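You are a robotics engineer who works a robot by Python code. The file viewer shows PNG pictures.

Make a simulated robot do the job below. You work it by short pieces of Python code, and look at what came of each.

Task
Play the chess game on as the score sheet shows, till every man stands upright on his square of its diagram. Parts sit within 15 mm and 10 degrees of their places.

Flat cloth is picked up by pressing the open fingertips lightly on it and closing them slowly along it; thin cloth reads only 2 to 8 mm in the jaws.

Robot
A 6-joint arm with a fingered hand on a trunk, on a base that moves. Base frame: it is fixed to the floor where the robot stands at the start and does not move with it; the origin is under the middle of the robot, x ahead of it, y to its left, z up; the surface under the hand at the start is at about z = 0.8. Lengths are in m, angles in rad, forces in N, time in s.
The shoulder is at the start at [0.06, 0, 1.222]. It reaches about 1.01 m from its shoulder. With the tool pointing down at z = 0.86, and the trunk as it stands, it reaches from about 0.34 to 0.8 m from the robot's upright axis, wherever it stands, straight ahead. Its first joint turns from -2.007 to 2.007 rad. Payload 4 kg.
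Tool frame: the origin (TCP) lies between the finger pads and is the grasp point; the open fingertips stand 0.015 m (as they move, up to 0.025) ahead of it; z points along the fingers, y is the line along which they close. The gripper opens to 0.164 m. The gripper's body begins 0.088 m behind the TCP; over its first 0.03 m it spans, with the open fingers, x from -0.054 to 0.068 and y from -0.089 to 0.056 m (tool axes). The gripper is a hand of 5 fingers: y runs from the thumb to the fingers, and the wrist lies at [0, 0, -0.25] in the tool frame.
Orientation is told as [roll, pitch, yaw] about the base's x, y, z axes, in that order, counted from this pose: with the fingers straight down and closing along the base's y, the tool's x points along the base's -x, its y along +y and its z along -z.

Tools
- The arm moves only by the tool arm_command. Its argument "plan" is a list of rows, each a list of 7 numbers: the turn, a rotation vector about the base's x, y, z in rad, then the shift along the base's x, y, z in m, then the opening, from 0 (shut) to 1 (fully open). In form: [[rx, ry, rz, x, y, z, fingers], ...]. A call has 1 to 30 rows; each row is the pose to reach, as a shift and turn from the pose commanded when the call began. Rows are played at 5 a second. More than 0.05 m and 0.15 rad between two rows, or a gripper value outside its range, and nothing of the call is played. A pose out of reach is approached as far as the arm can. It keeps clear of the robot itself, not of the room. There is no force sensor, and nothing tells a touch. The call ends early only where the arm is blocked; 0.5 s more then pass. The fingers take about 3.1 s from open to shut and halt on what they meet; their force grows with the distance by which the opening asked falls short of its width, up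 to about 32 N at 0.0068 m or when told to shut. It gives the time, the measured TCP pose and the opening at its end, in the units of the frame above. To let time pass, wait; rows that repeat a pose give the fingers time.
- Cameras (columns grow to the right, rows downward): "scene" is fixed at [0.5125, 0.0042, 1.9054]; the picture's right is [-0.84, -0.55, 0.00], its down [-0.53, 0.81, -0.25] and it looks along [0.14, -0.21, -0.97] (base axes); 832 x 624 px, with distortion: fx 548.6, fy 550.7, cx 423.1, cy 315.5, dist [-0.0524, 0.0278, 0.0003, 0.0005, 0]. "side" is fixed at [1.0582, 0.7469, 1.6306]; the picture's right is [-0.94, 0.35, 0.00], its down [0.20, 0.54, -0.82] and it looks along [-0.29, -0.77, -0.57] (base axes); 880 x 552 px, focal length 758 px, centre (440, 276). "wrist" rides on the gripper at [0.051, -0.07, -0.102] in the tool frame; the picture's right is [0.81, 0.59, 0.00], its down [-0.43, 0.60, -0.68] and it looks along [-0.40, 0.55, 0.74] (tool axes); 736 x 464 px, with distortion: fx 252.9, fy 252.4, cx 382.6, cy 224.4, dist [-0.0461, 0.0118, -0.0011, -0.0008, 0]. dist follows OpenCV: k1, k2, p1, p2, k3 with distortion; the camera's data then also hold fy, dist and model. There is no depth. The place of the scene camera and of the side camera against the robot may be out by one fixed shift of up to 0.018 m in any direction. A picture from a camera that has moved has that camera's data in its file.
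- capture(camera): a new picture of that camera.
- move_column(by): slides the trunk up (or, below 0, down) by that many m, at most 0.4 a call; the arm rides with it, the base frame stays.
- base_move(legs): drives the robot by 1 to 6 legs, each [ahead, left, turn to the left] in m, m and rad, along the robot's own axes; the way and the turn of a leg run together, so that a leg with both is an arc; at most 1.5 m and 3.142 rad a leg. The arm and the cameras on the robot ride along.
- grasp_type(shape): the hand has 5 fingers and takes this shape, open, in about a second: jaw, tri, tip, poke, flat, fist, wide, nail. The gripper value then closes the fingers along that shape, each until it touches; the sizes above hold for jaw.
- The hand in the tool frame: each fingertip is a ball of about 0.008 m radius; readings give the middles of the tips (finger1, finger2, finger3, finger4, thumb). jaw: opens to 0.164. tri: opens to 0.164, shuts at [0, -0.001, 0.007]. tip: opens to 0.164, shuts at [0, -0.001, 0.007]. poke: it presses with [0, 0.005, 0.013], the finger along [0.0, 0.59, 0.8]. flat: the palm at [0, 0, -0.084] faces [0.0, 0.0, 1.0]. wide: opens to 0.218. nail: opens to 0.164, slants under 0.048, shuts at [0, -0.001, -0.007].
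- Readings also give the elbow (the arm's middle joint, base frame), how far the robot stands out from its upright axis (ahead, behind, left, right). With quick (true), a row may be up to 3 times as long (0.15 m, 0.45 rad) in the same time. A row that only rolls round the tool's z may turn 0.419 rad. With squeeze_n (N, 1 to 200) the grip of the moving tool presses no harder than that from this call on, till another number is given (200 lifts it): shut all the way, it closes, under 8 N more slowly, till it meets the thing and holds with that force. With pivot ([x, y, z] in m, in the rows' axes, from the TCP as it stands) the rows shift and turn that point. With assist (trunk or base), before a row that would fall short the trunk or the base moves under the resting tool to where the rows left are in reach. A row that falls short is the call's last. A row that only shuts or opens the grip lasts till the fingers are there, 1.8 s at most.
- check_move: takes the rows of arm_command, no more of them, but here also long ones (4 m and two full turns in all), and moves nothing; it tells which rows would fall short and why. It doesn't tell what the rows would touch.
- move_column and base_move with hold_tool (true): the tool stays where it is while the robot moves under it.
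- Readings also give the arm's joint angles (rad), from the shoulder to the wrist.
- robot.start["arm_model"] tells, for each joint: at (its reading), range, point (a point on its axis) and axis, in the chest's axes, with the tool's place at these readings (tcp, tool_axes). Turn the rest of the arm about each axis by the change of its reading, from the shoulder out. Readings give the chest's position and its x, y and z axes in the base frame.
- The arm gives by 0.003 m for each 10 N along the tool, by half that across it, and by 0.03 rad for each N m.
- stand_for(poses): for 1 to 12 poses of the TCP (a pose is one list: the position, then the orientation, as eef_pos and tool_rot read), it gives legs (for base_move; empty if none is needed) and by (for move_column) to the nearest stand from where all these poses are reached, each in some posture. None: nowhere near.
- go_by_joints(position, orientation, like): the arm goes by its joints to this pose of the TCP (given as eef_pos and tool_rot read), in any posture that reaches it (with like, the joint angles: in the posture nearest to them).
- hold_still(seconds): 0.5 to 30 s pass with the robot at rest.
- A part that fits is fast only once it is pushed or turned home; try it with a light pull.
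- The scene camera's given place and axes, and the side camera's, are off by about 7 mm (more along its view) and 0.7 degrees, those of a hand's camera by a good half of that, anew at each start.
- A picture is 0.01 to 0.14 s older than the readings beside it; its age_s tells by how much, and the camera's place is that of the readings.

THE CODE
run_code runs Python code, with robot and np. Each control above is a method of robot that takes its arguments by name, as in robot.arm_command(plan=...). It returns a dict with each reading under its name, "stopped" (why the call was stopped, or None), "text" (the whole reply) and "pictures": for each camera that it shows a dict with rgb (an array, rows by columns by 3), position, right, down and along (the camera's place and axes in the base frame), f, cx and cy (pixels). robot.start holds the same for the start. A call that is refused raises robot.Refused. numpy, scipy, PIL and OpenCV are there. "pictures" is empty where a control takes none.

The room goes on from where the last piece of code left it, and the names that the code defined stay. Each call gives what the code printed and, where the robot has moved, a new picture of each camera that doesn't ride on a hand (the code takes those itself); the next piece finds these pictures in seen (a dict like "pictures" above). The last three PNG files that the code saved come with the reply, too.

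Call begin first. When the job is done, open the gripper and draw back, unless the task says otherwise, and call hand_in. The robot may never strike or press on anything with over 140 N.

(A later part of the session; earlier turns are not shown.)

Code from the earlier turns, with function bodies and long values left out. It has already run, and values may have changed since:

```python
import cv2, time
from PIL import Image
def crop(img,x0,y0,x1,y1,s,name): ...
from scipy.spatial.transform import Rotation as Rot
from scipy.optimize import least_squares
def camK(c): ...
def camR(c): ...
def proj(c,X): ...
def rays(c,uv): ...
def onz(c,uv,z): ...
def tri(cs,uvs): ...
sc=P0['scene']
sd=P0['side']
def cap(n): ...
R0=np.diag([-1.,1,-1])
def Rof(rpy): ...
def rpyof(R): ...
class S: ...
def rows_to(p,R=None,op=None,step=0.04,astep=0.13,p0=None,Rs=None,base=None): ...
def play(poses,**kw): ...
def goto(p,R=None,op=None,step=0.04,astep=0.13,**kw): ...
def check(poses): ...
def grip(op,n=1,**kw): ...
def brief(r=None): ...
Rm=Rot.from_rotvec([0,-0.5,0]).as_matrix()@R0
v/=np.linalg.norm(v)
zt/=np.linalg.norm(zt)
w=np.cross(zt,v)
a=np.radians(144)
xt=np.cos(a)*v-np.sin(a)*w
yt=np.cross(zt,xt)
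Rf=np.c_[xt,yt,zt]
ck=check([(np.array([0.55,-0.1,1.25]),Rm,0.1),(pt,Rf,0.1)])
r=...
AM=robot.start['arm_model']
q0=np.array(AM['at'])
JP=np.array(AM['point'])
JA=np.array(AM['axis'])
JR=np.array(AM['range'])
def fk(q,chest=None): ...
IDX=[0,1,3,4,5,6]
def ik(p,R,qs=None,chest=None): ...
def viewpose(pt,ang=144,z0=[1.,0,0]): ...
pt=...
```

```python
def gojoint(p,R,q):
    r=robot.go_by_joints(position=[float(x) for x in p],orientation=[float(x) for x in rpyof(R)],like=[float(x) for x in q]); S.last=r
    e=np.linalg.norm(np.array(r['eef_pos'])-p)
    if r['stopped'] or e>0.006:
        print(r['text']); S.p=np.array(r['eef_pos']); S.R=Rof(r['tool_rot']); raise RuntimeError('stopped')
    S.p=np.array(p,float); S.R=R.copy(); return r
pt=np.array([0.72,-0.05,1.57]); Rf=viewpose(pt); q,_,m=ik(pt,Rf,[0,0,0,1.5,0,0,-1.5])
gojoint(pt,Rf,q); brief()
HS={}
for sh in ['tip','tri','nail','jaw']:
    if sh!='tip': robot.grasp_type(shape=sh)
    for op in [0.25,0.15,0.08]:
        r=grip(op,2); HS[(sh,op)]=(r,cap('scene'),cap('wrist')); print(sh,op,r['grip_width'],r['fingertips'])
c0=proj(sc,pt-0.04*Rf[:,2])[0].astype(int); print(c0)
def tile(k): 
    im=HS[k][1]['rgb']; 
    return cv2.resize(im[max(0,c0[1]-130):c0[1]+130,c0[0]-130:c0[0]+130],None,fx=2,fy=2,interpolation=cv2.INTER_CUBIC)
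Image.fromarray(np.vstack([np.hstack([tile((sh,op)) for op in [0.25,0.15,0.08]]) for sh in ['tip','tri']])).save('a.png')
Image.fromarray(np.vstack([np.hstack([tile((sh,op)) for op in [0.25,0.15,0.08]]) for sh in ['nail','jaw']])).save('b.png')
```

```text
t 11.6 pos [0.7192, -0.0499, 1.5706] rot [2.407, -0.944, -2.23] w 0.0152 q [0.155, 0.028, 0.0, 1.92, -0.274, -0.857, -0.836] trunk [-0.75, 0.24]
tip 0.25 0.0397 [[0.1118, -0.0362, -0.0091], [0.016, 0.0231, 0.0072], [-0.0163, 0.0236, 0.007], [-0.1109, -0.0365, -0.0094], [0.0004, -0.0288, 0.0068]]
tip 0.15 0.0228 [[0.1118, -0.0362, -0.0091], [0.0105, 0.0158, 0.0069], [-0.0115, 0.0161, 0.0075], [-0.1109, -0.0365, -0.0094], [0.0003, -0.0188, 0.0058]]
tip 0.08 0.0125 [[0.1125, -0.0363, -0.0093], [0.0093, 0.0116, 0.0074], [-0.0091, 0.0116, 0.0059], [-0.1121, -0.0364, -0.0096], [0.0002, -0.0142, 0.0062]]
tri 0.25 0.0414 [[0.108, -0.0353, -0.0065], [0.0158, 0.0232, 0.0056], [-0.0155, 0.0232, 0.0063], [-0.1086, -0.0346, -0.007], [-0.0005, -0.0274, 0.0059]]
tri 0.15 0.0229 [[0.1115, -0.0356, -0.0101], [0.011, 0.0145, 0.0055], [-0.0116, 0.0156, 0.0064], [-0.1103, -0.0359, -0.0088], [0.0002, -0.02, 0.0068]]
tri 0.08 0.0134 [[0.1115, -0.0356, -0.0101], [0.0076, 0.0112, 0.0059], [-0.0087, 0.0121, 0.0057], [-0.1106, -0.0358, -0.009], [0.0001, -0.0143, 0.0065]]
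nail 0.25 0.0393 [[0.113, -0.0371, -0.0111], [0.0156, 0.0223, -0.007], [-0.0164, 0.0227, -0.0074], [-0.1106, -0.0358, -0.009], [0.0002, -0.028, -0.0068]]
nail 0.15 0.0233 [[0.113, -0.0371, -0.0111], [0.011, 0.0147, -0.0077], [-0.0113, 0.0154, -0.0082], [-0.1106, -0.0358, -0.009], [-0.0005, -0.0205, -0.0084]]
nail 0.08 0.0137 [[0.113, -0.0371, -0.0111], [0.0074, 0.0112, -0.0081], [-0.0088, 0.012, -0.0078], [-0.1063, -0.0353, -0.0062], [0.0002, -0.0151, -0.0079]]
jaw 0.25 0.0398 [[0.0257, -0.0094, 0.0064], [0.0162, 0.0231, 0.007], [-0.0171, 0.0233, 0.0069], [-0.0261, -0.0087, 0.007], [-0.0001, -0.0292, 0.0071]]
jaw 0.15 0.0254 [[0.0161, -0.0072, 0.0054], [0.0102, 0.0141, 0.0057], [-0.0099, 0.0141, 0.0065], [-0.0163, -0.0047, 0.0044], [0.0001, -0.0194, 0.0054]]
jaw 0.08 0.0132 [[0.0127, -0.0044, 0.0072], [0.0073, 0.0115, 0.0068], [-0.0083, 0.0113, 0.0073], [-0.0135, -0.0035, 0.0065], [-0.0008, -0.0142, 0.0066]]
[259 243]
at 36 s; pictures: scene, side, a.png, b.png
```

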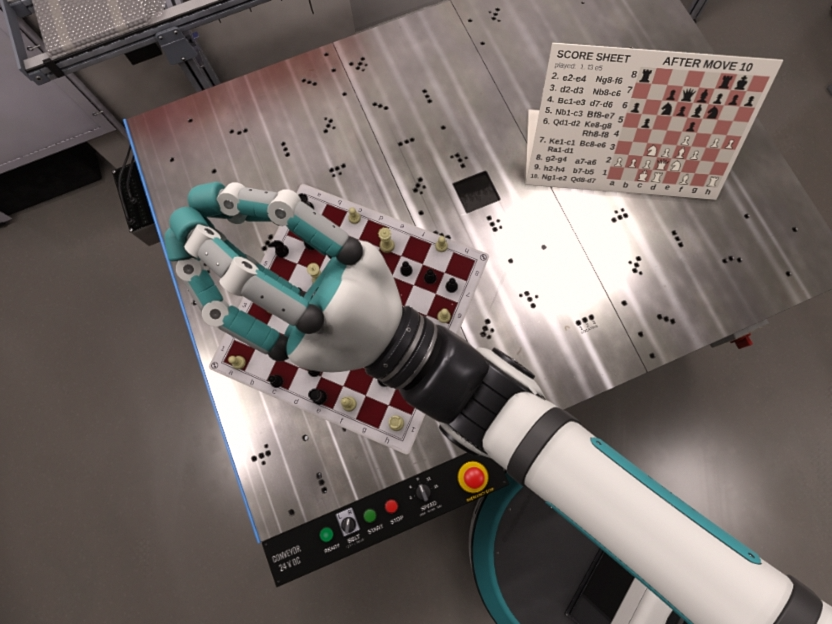

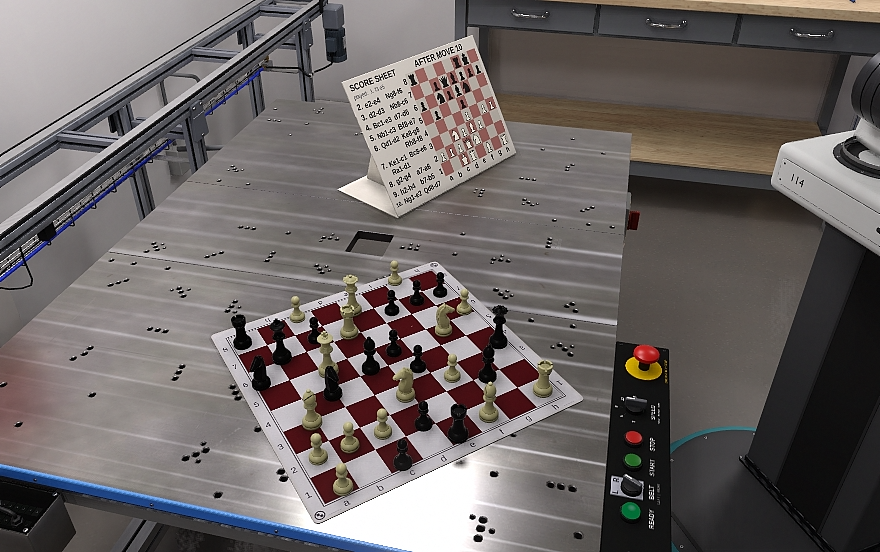

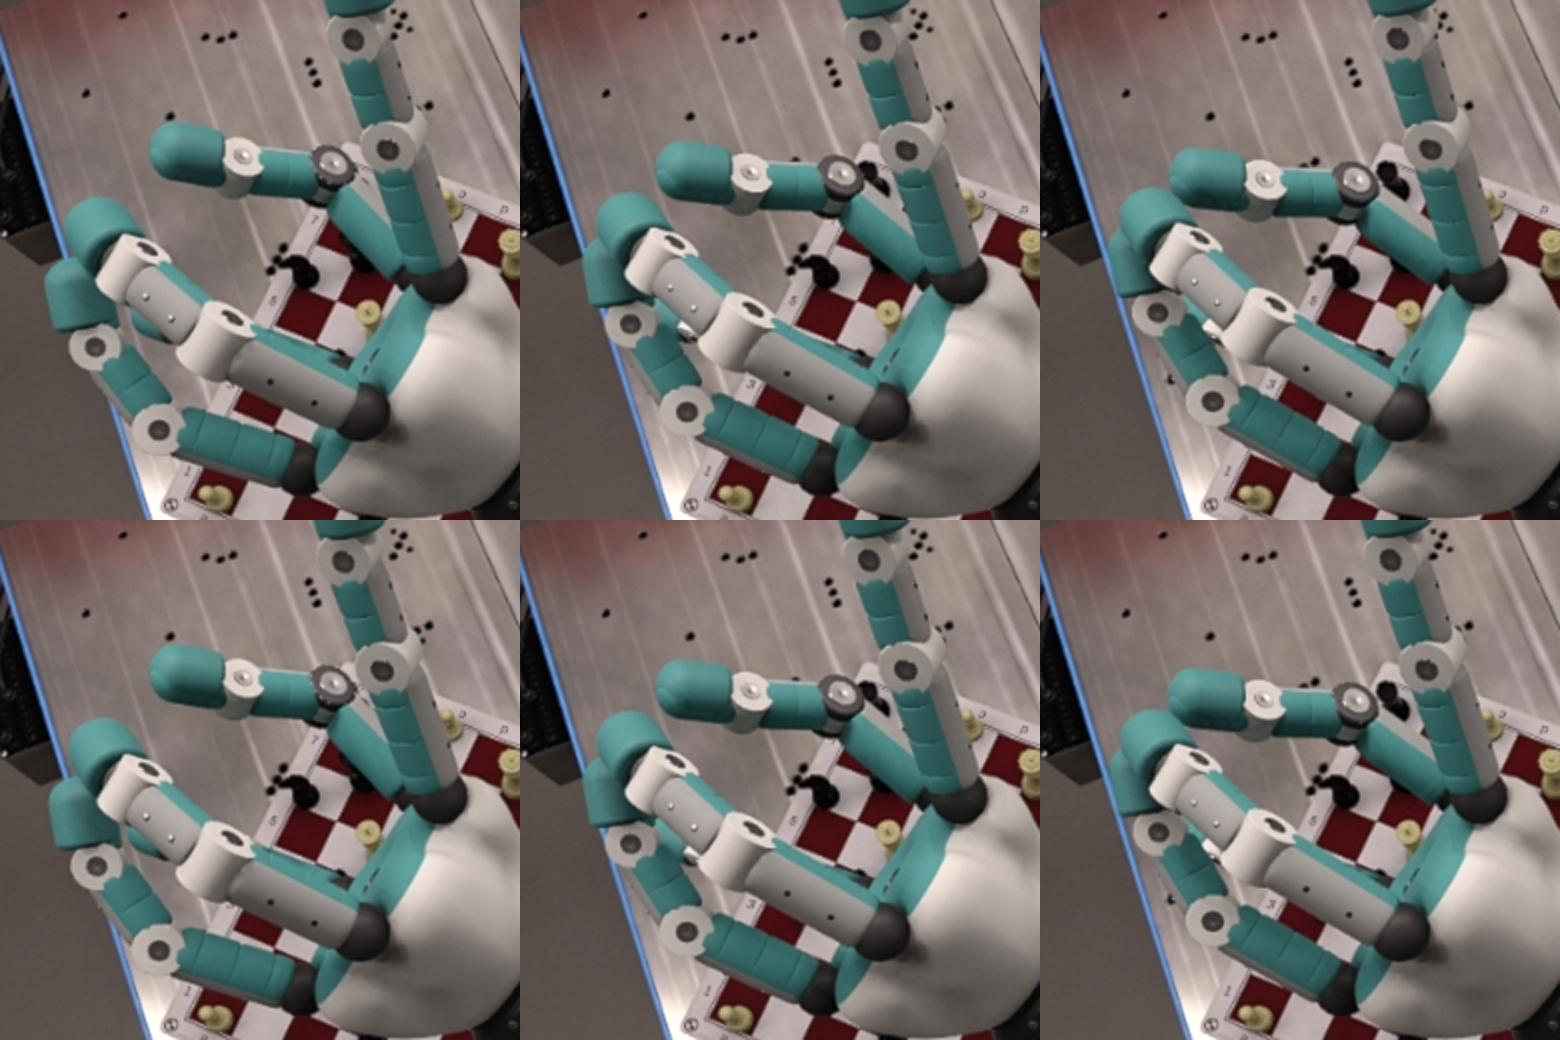

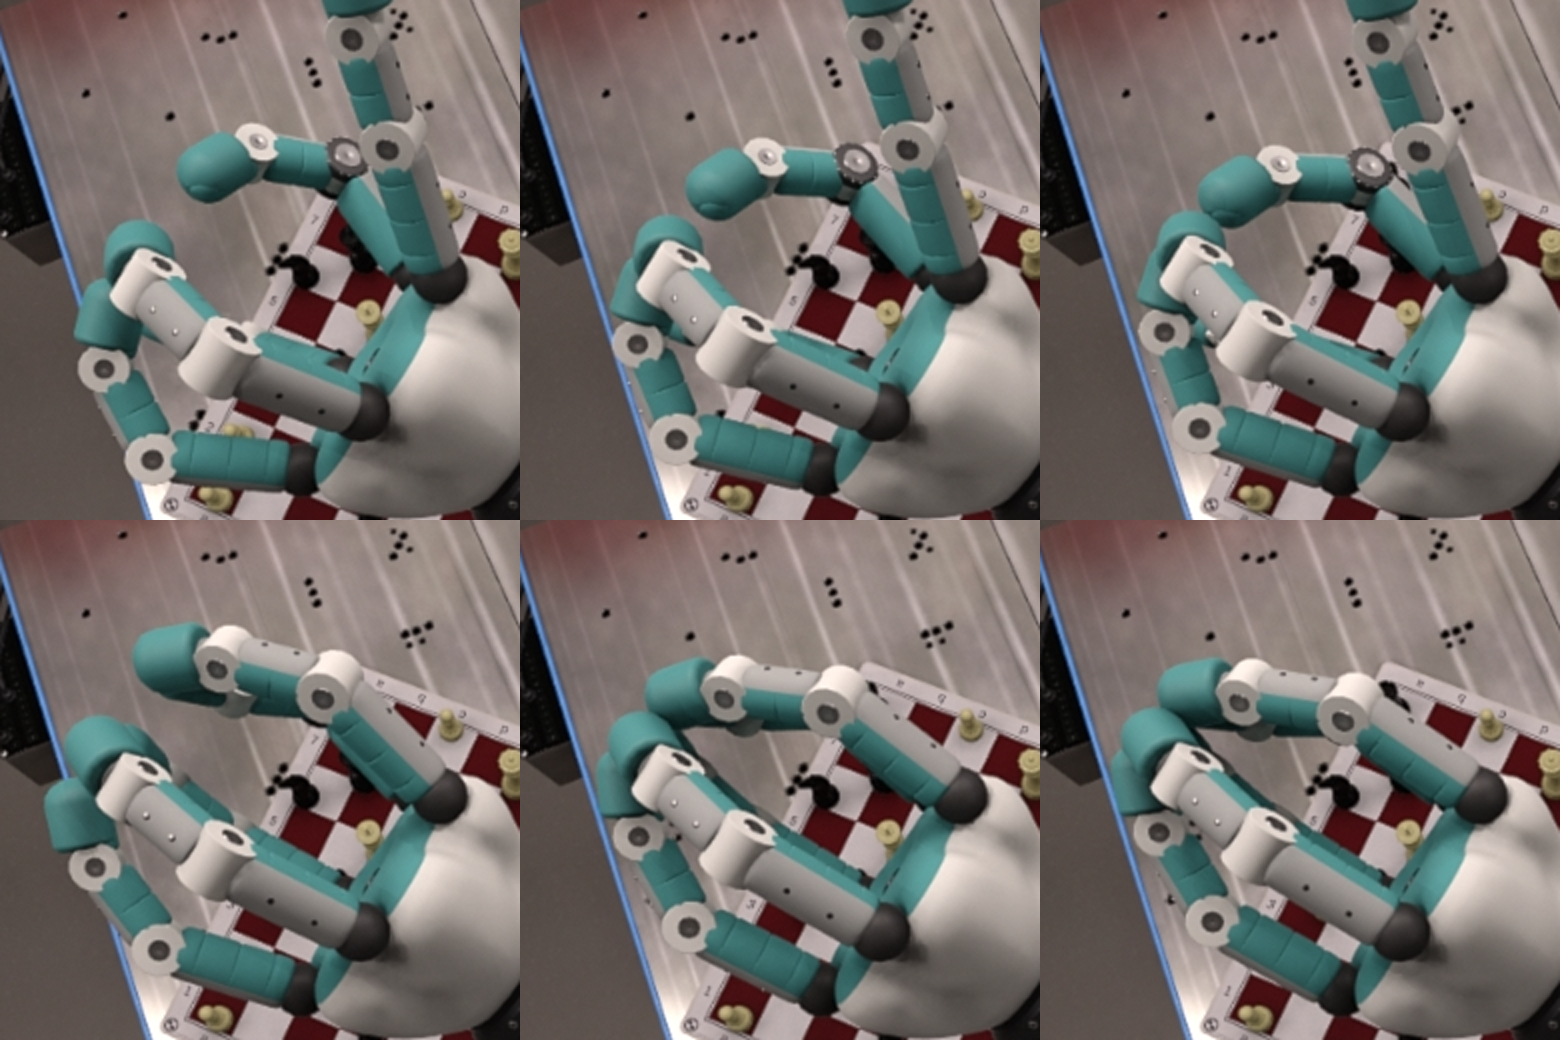

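```python
r=HS[('tip',0.25)][0]; pT=np.array(r['eef_pos']); RT=Rof(r['tool_rot'])
def inplane(px,ang,off=0):
    uv=(np.array(px,float)+0.5)/2-0.5+(c0-130)
    d=rays(sc,uv)@RT; o=RT.T@(sc['position']-pT)
    a=np.radians(ang); e=np.array([np.cos(a),np.sin(a),0]); n=np.array([-np.sin(a),np.cos(a),0])
    t=(off*np.sign(o@n)-o@n)/(d@n); X=o+d*t[:,None]; return np.c_[X@e,X[:,2]]
for nm,px in [('tip.25',[(160,431),(95,347)]),('tip.15',[(167,412),(110,324)]),('tip.08',[(172,401),(118,312)]),('nail.25',[(151,459),(103,369)]),('nail.15',[(156,439),(118,344)]),('nail.08',[(159,429),(124,331)])]:
    print(nm,np.round(inplane(px,54,0.009)*1000,1).tolist())
print('base',inplane([(303,467)],54)*1000,'tip',inplane([(73,282)],54)*1000)
print('f4',inplane([(388,149),(352,40)],198,0.009)*1000,inplane([(441,277)],198)*1000)
im=HS[('tip',0.25)][1]['rgb'].copy(); big=cv2.resize(im[60:400,130:450],None,fx=4,fy=4,interpolation=cv2.INTER_CUBIC)
for t in r['fingertips']:
    X=pT+RT@np.array(t); u=proj(sc,X)[0]; rad=0.008*548/np.linalg.norm(X-sc['position'])
    cv2.circle(big,tuple(((u-[130,60]+.5)*4).astype(int).tolist()),int(rad*4),(255,0,0),2)
Image.fromarray(big).save('a.png')
```

```text
tip.25 [[65.6, -42.1], [52.7, -10.4]]
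tip.15 [[58.9, -40.6], [43.8, -10.3]]
tip.08 [[54.9, -40.0], [39.1, -10.3]]
nail.25 [[75.1, -44.7], [57.5, -16.2]]
nail.15 [[68.5, -42.5], [48.0, -15.8]]
nail.08 [[65.2, -41.5], [43.3, -15.1]]
base [[ 52.58184446 -89.83382874]] tip [[39.33744473  7.20460875]]
f4 [[ 69.15953524 -51.4145058 ]
 [ 91.40743258 -25.18022033]] [[ 36.28672452 -90.62535853]]
at 36 s; pictures: a.png
```

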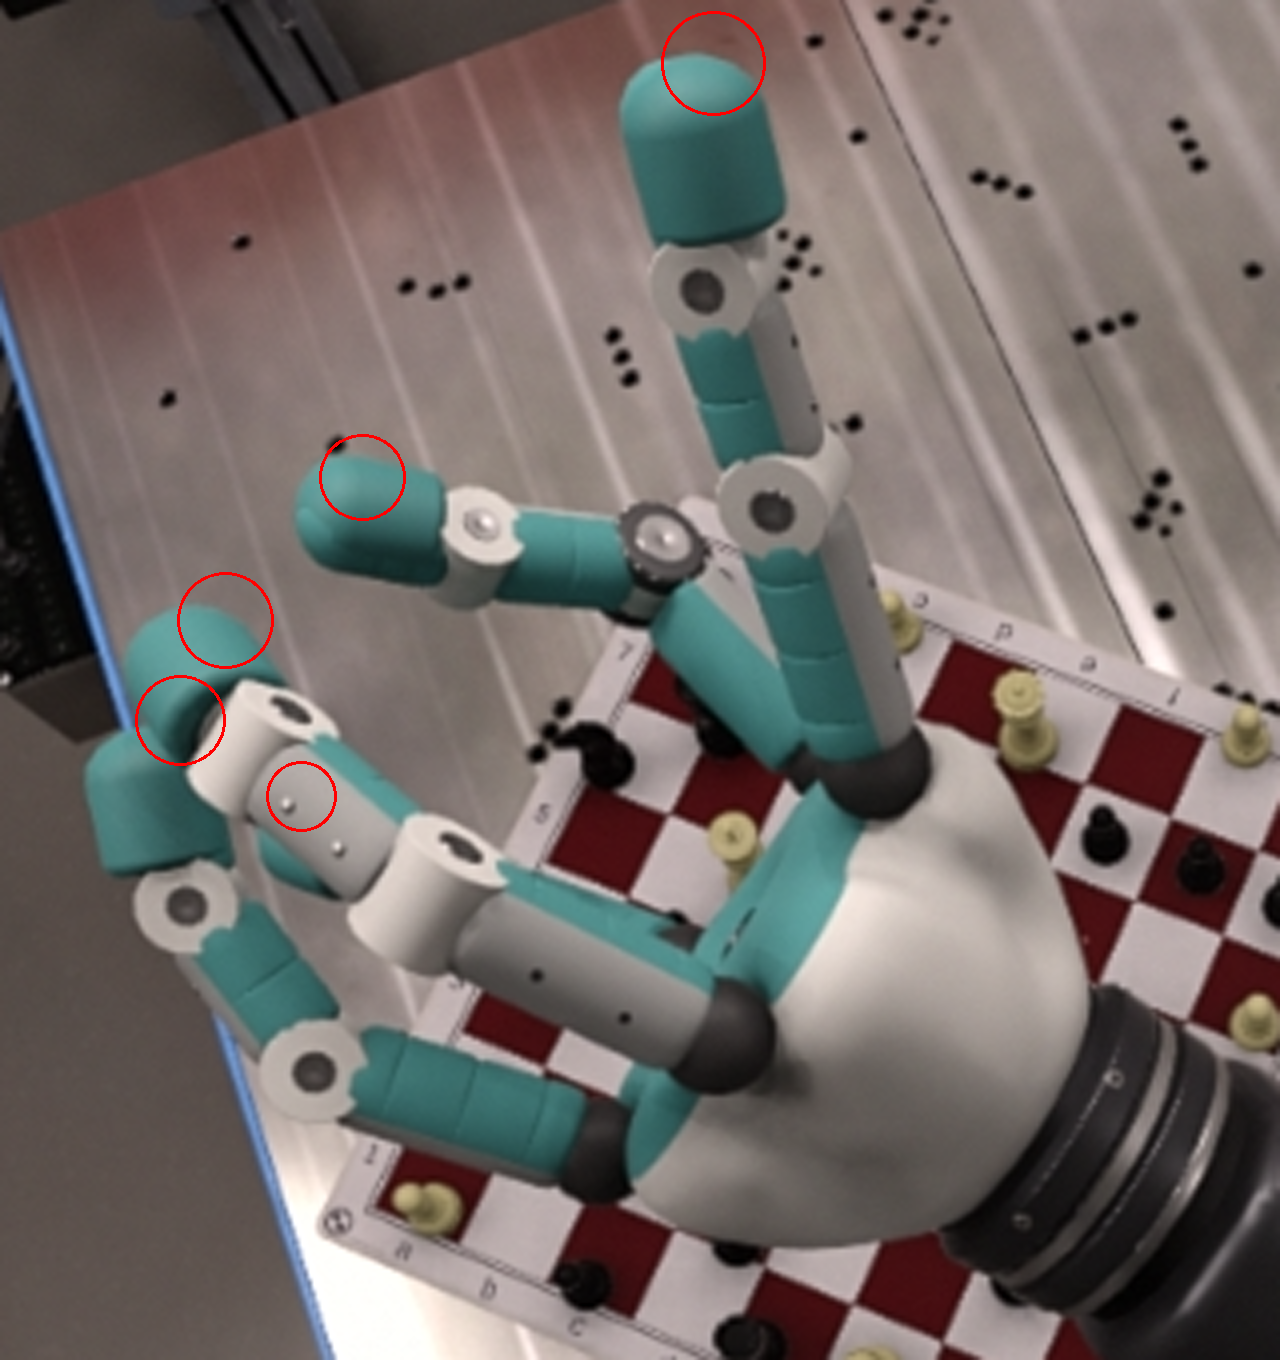

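```python
def yawR(y): return Rof([0,0,y])
p1=np.array([0.5,0.1,1.15]); q,_,m=ik(p1,yawR(-1.57),[0,0.3,0,1.8,0,1.0,0]); print(q,m)
gojoint(p1,yawR(-1.57),q); brief()
ims=[]
for sh in ['wide','flat','fist','poke']:
    r=robot.grasp_type(shape=sh); robot.hold_still(seconds=1.0); print(sh,r['grip_width'],r['fingertips']); ims.append(cap('wrist')['rgb'])
Image.fromarray(np.vstack([np.hstack(ims[:2]),np.hstack(ims[2:])])).save('a.png')
```

```text
[-2.22944020e-01  1.19984095e-01  0.00000000e+00  1.97174686e+00
  8.35512205e-04  1.04901462e+00  2.21733542e-01] 0.36470538380643247
t 39.6 pos [0.4981, 0.0993, 1.1498] rot [0.002, -0.001, -1.572] w 0.0132 q [-0.222, 0.112, 0.0, 1.979, -0.002, 1.047, 0.223] trunk [-0.75, 0.24]
wide 0.1782 [[0.1107, -0.0359, -0.0097], [0.0683, 0.0929, -0.0083], [-0.0682, 0.0927, -0.009], [-0.1102, -0.0368, -0.009], [0.0004, -0.1077, -0.0048]]
flat 0.0002 [[0.033, -0.0063, 0.0171], [0.0184, 0.0265, 0.0165], [-0.0171, 0.0283, 0.0167], [-0.0328, -0.004, 0.017], [0.0002, 0.02, -0.0045]]
fist 0.0002 [[-0.0156, -0.0154, -0.0154], [0.0022, -0.0132, -0.012], [0.0061, 0.0043, -0.0065], [-0.0015, -0.0007, -0.0052], [-0.0002, 0.0186, -0.0288]]
poke 0.0002 [[0.0247, -0.0083, -0.031], [0.0149, 0.0205, -0.0308], [-0.015, 0.0212, -0.0309], [-0.0232, -0.0087, -0.0296], [-0.0003, 0.004, 0.0043]]
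at 48 s; pictures: scene, side, a.png
```

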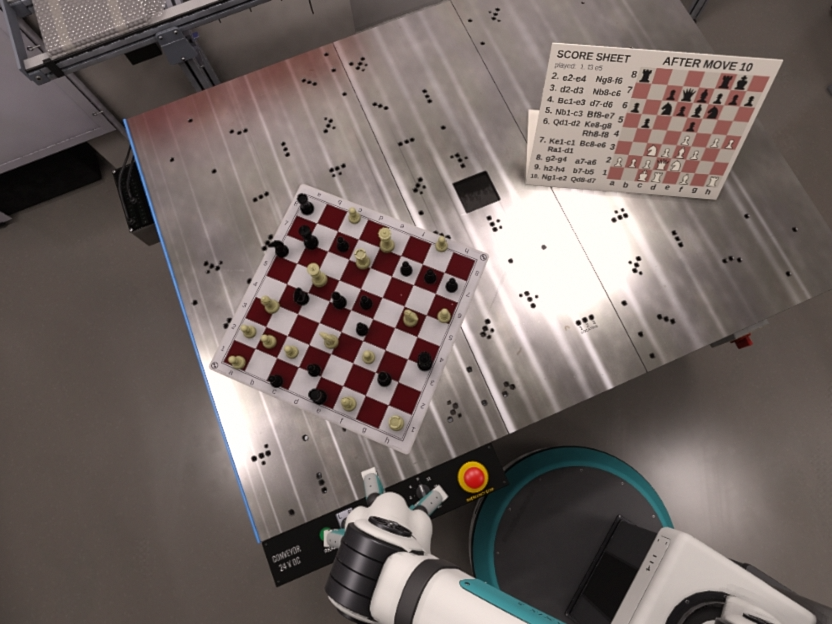

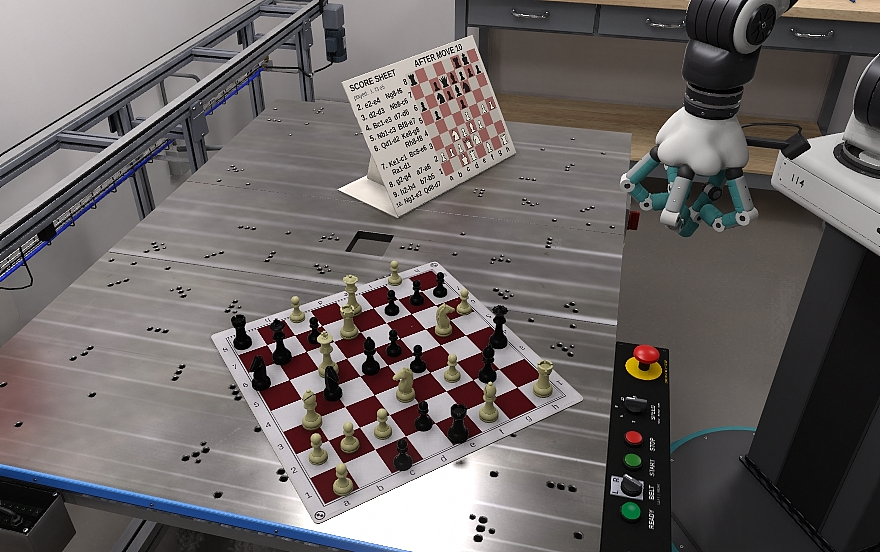

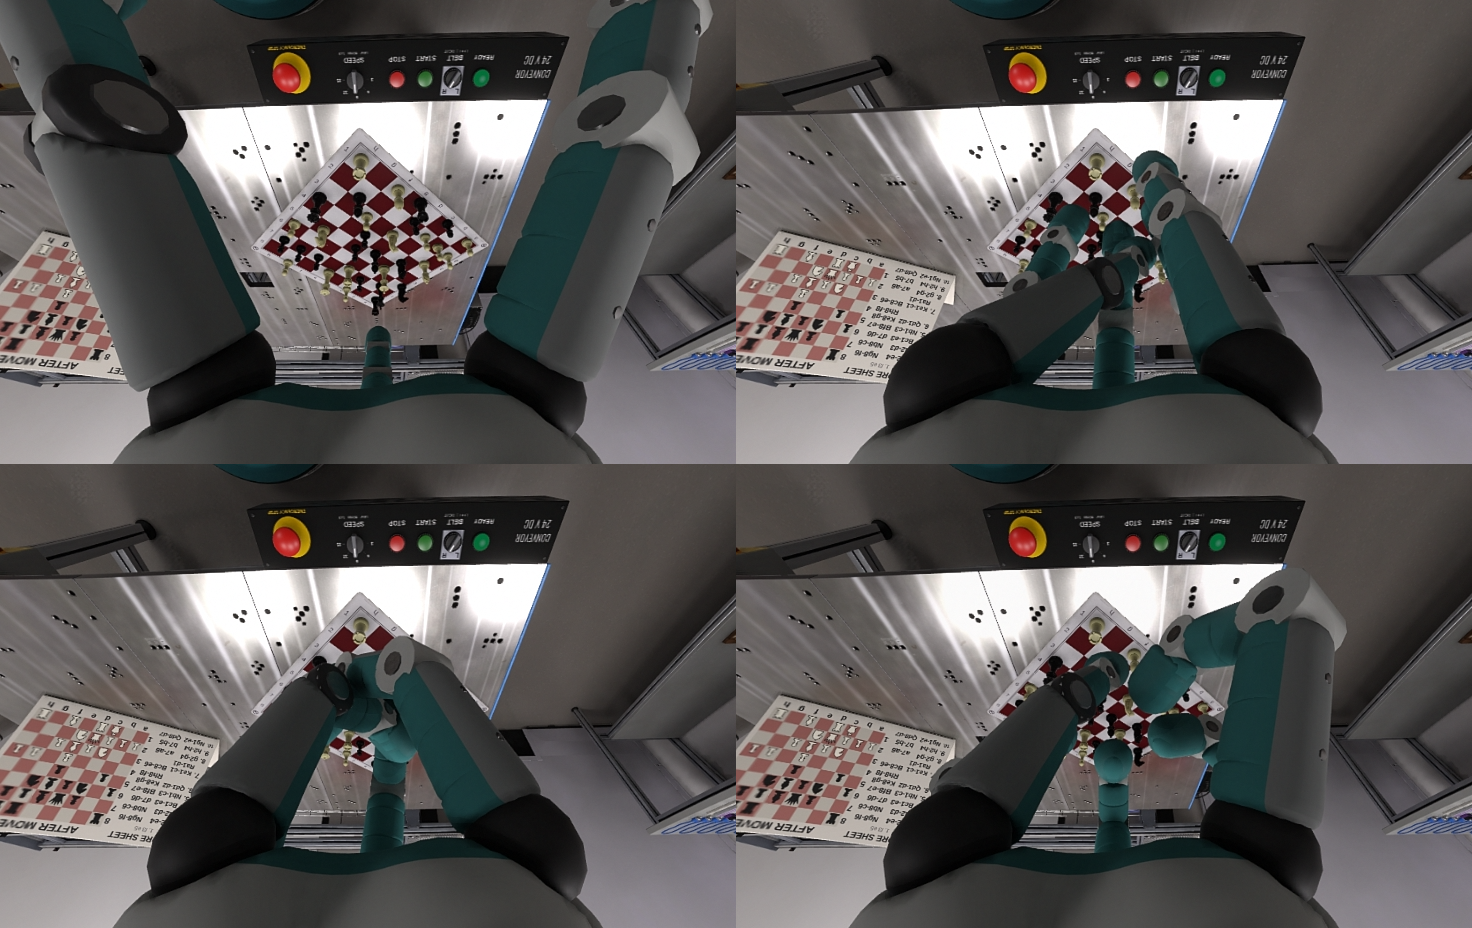

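```python
robot.grasp_type(shape='wide'); S.op=1.0
goto([0.3,0.5,1.15]); W1=cap('wrist')
goto([0.1,0.6,1.0]); goto([0.08,0.6,0.72]); brief(); W2=cap('wrist')
goto([0.08,0.6,0.72],yawR(-2.1)); W3=cap('wrist')
Image.fromarray(W2['rgb'][::-1,::-1]).resize((1472,928)).save('a.png');Image.fromarray(W3['rgb'][::-1,::-1]).resize((1472,928)).save('b.png')
```

```text
t 56.5 pos [0.0793, 0.5986, 0.7211] rot [0.0, -0.001, -1.572] w 0.2175 q [-1.539, 1.26, 0.0, 1.318, 0.0, 0.564, 1.539] trunk [-0.75, 0.24]
at 58 s; pictures: scene, side, a.png, b.png
```

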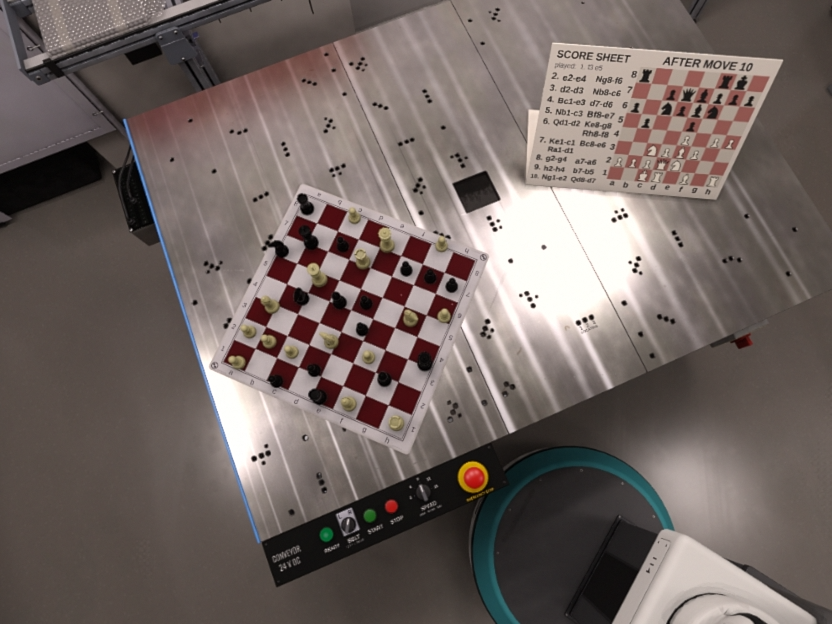

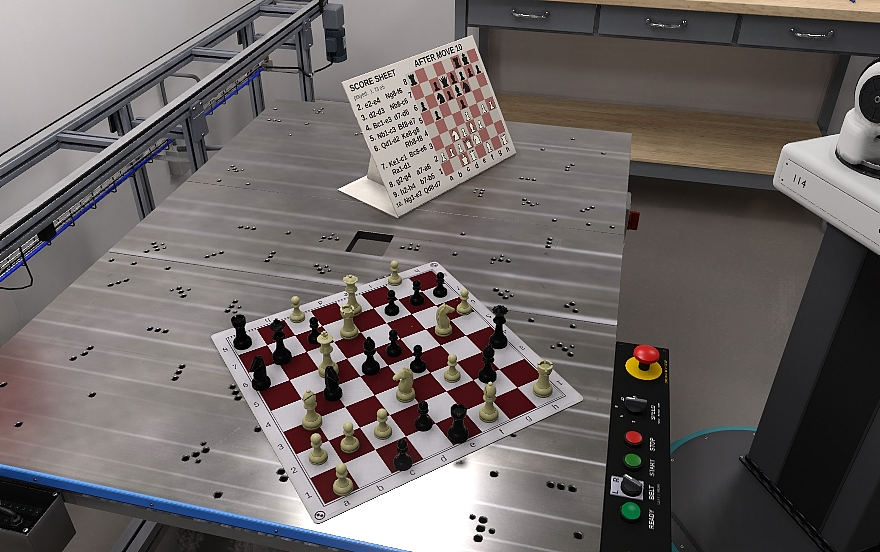

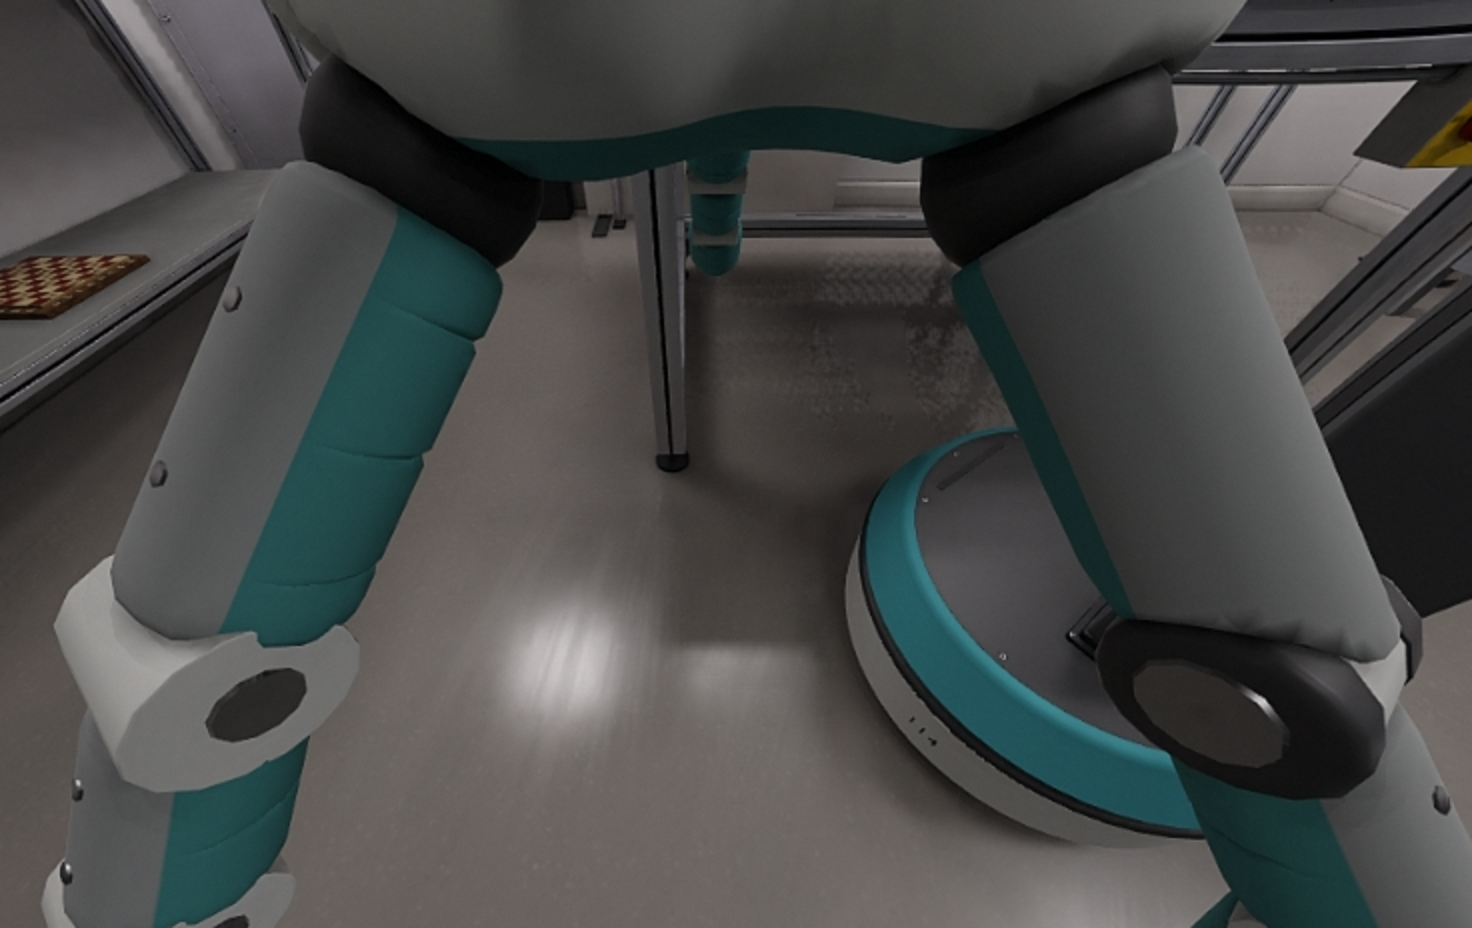

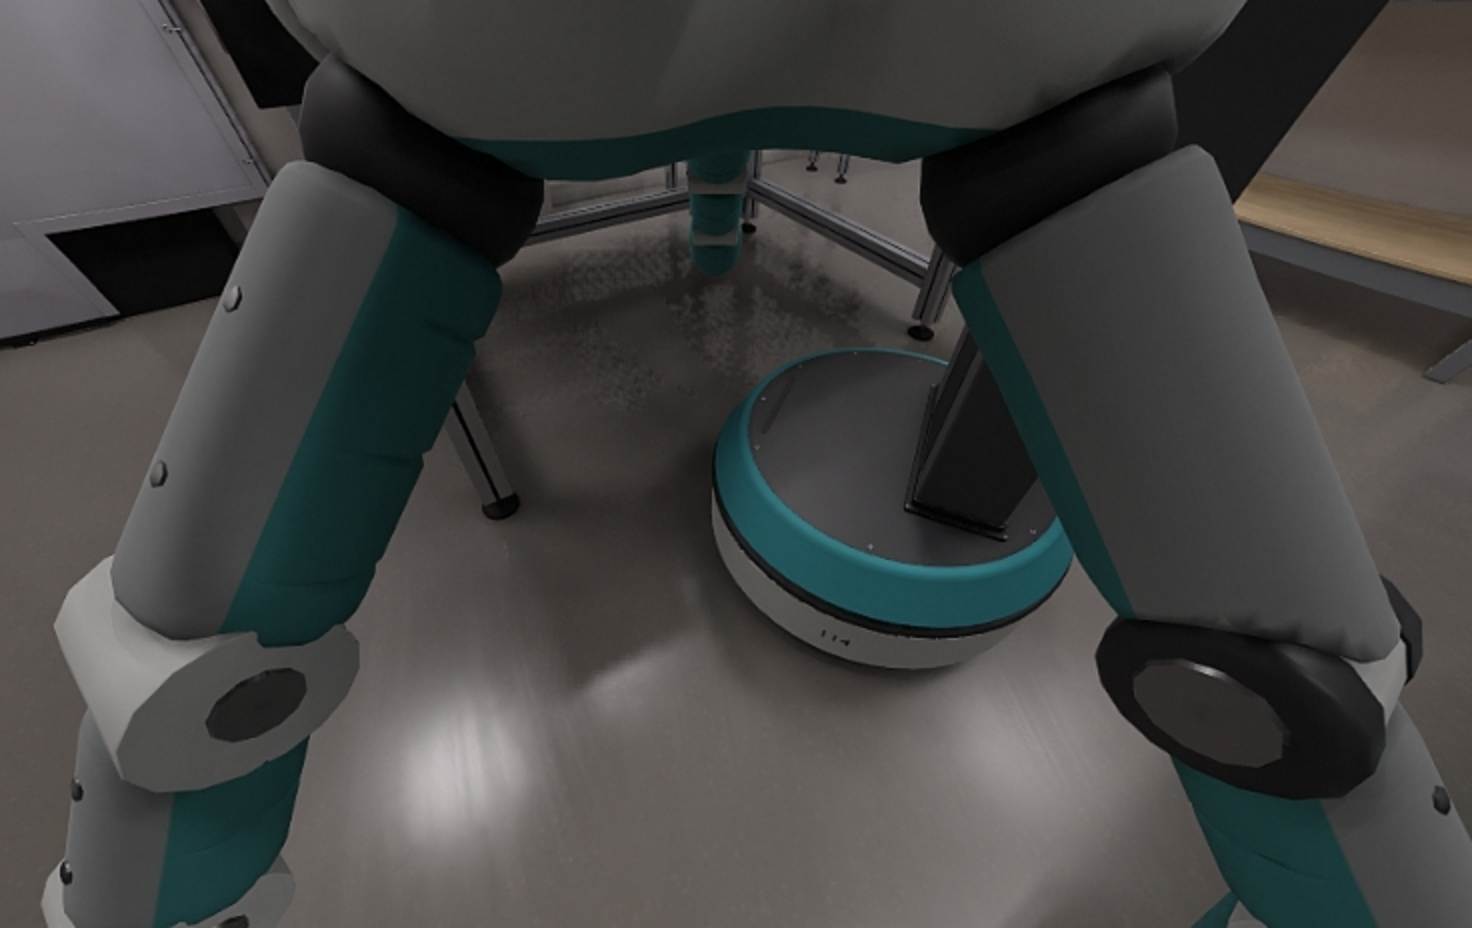

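```python
def fl(p): return [735-(p[0]-.5)/2,463-(p[1]-.5)/2]
nU=np.array([0.82,-0.572,0]); nV=np.array([0.572,0.82,0])
def uv(X): X=np.atleast_2d(X); return np.round(np.c_[X@nU,X@nV,X[:,2]],3)
print('leg',uv(onz(W2,[fl((672,462))],0.01)),uv(onz(W3,[fl((500,507)),fl((921,332))],0.01)))
print('col corner',tri([sc,W3],[[567,613],fl((906,510))]),tri([sd,W3],[[741,458],fl((906,510))]))
print('col other corner',onz(sc,[[617,516]],0.21))
for z in [0.2,1.0]: pass
# column's front-right edge in the side picture
for px in [(750,455),(790,330),(827,222)]:
    d=rays(sd,[px])[0]; t=(-0.1-sd['position'][1])/d[1]; t2=(0.1-sd['position'][1])/d[1]; print(sd['position']+t*d,sd['position']+t2*d)
print('console',uv(np.array([tri([sc,sd],[[508,484],[669,348]]),tri([sc,sd],[[473,478],[646,353]])])))
goto([0.08,0.6,1.0]); goto([0.3,0.5,1.15],yawR(-1.57)); goto([0.5,0.1,1.15]); brief()
```

```text
leg [[0.436 0.599 0.01 ]] [[ 0.436  0.598  0.01 ]
 [ 0.454 -0.681  0.01 ]]
col corner [-0.04433738  0.14211651  0.25834125] [-0.10812501 -0.16581923  0.06075947]
col other corner [[-0.06102897 -0.16226523  0.21      ]]
[-0.00422381 -0.1         0.32358902] [0.2466733  0.1        0.63224671]
[ 0.00341575 -0.1         0.68671808] [0.25250874 0.1        0.90962088]
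[ 0.00267238 -0.1         0.93400028] [0.25194092 0.1        1.09850606]
console [[0.306 0.162 0.788]
 [0.346 0.224 0.82 ]]
t 64.8 pos [0.5003, 0.0997, 1.1494] rot [-0.002, -0.001, -1.572] w 0.2175 q [-0.222, 0.119, 0.0, 1.97, 0.0, 1.056, 0.222] trunk [-0.75, 0.24]
at 65 s; pictures: scene, side
```

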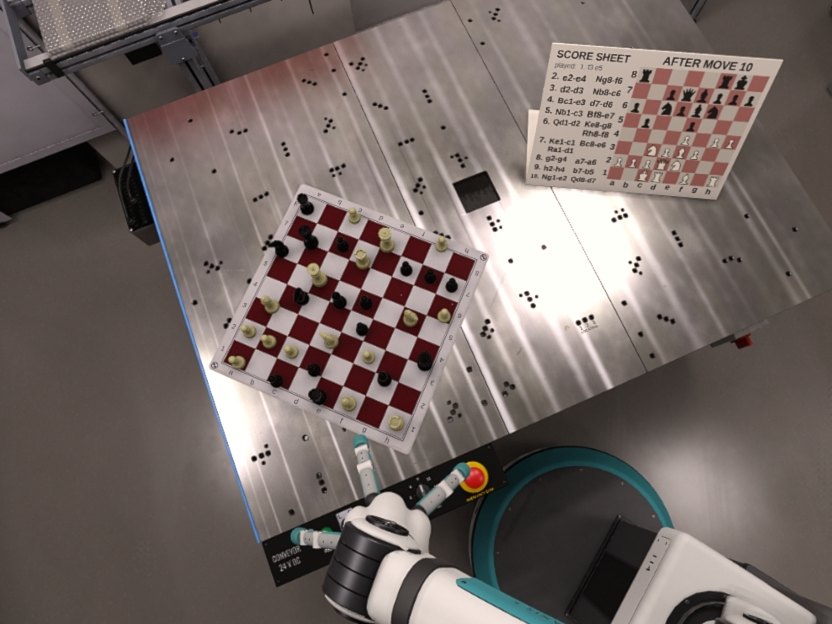

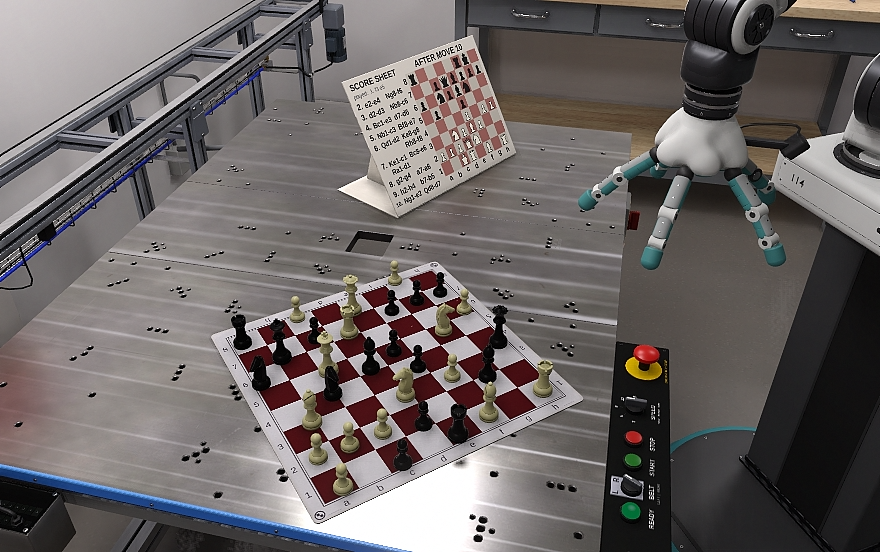

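```python
def sync(r):
    S.last=r; S.p=np.array(r['eef_pos']); S.R=Rof(r['tool_rot'])
r=robot.base_move(legs=[[0,0,-0.609],[0,0.235,0],[0.205,0,0]]); sync(r); print(r['text'])
print(uv([r['robot x, y, heading'][:2]+[0]]))
```

```text
time_s: 70.2
eef_pos: [0.772, -0.1367, 1.1495]
tool_rot: [-0.005, -0.003, -2.19]
grip_width: 0.2175
shape: wide
fingertips: [[0.1116, -0.0357, -0.0114], [0.0704, 0.0956, -0.012], [-0.07, 0.096, -0.012], [-0.1124, -0.0356, -0.0109], [-0.0005, -0.117, -0.0133]]
joint angles: [-0.223, 0.12, 0.0, 1.97, 0.0, 1.056, 0.225]
elbow: [0.4291, 0.0059, 1.5709]
trunk travel left (down, up): [-0.75, 0.24]
robot x, y, heading: [0.3065, 0.072, -0.619]
stands out: [0.611, 0.34, 0.311, 0.308]
chest position: [0.3055, 0.0714, 1.2216]
chest axes: [[0.8144, -0.5803, -0.0013], [0.5803, 0.8144, -0.0012], [0.0017, 0.0002, 1.0]]
[[0.21  0.234 0.   ]]
at 70 s; pictures: scene, side
```

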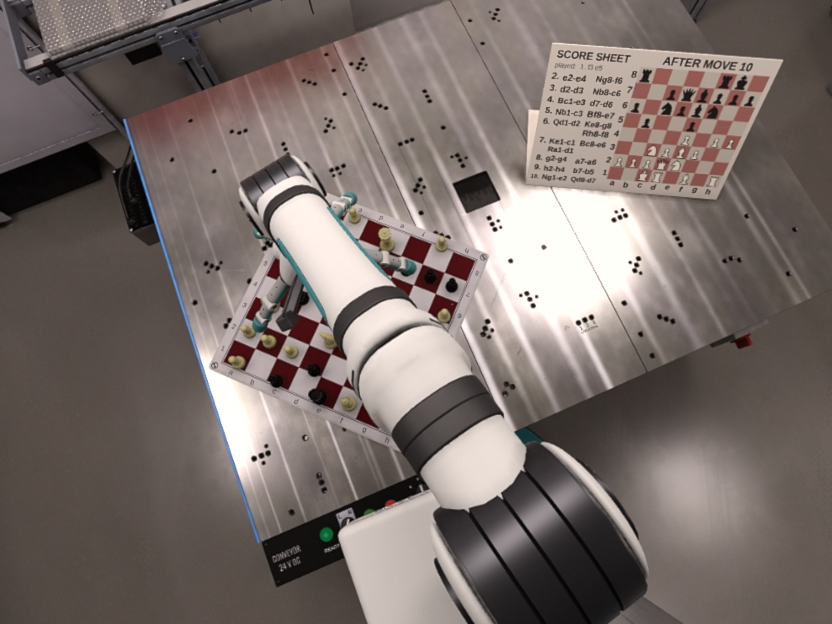

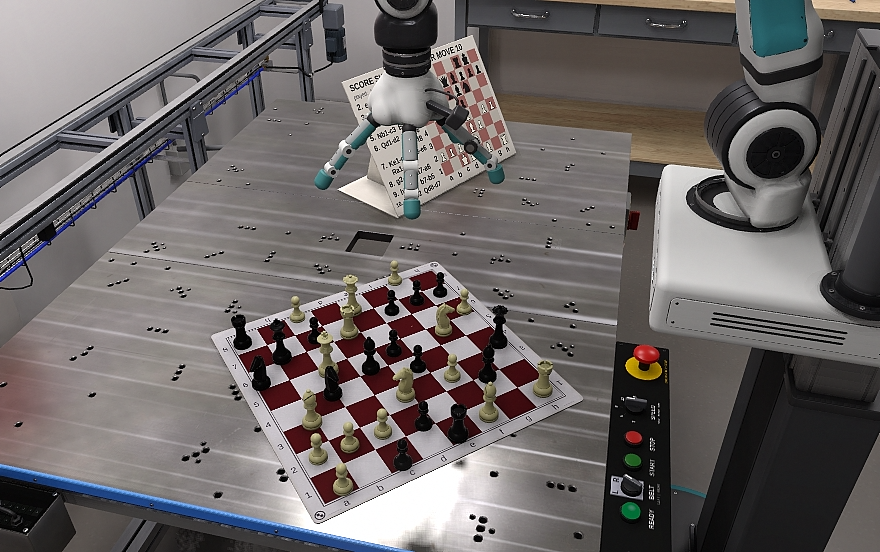

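```python
def yawof(R): return np.arctan2(-R[1,0],-R[0,0])
HEAD=-0.619; BASE=np.array([0.3065,0.072])
SH=BASE+0.06*np.array([np.cos(HEAD),np.sin(HEAD)])
def j1of(p): return HEAD-np.arctan2(p[1]-SH[1],p[0]-SH[0])
def j7of(p,yaw): return -1.571+HEAD-yaw-j1of(p)
def wrapyaw(p,yaw):
    j=j7of(p,yaw); return yaw+2*np.pi*np.round(j/(2*np.pi))
def line(p0,y0,p1,y1,op,step=0.04,astep=0.14):
    p0=np.array(p0,float);p1=np.array(p1,float)
    n=int(max(1,np.ceil(np.linalg.norm(p1-p0)/step),np.ceil(abs(y1-y0)/astep)))
    return [(p0+(p1-p0)*k/n,yawR(y0+(y1-y0)*k/n),op) for k in range(1,n+1)]
def play(poses,**kw):
    r=None; i=0
    while i<len(poses):
        j=i+1
        while j<len(poses) and j-i<30 and np.linalg.norm(Rot.from_matrix(poses[j][1]@S.R.T).as_rotvec())<2.8: j+=1
        ch=poses[i:j]; i=j
        plan=[[*map(float,Rot.from_matrix(R@S.R.T).as_rotvec()),*map(float,p-S.p),float(o)] for p,R,o in ch]
        r=robot.arm_command(plan=plan,**kw); S.last=r
        S.p,S.R,S.op=ch[-1][0].copy(),ch[-1][1].copy(),ch[-1][2]
        e=np.linalg.norm(np.array(r['eef_pos'])-S.p)
        if r['stopped'] or e>0.008:
            print('STOP',r['stopped'],e,r['text'])
            S.p=np.array(r['eef_pos']); S.R=Rof(r['tool_rot'])
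            raise RuntimeError('stopped')
    return r
def mv(p,yaw=None,op=None,step=0.04,astep=0.14,**kw):
    y0=wrapyaw(S.p,yawof(S.R)); y1=y0 if yaw is None else wrapyaw(p,yaw)
    assert abs(j7of(p,y1))<2.95, 'j7'
    return play(line(S.p,y0,p,y1,S.op if op is None else op,step,astep),**kw)
VIEWS=[]
def snap(wait=0.5):
    if wait: robot.hold_still(seconds=wait)
    r=robot.capture(camera='wrist'); S.last=r; c=dict(r['pictures']['wrist']); c['r']={k:v for k,v in r.items() if k!='pictures'}; c['cmd']=(S.p.copy(),S.R.copy()); return c
C=np.array([0.805,-0.165])
print(j7of(S.p,-2.19))
for k,j7 in enumerate([0,0.9,1.8,2.7,-0.9,-1.8,-2.7]):
    yaw=-2.19-j7; az=yaw+np.radians(54)
    for z,back in [(1.05,0.09),(0.95,0.07)] if k%2==0 else [(0.95,0.07),(1.05,0.09)]:
        p=np.r_[C-back*np.array([np.cos(az),np.sin(az)]),z]
        if abs(j7of(p,yaw))>2.9: yaw+=np.sign(j7of(p,yaw))*(abs(j7of(p,yaw))-2.9)
        mv(p,yaw); c=snap(); VIEWS.append(c); print(np.round(np.array(c['r']['eef_pos'])-p,4),np.round(Rot.from_matrix(Rof(c['r']['tool_rot'])@S.R.T).as_rotvec(),4),c['r']['joint angles'][6],c['r']['chest position'])
Image.fromarray(np.vstack([np.hstack([VIEWS[i*2+j]['rgb'] for j in range(2)]) for i in range(3)])).save('a.png')
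```

```text
0.22361617331817568
Traceback (most recent call last):
  File "code13", line 43, in <module>
    mv(p,yaw); c=snap(); VIEWS.append(c); print(np.round(np.array(c['r']['eef_pos'])-p,4),np.round(Rot.from_matrix(Rof(c['r']['tool_rot'])@S.R.T).as_rotvec(),4),c['r']['joint angles'][6],c['r']['chest position'])
                                                                  ~~~~~~^^^^^^^^^^^
KeyError: 'eef_pos'
at 72 s; pictures: scene, side
```

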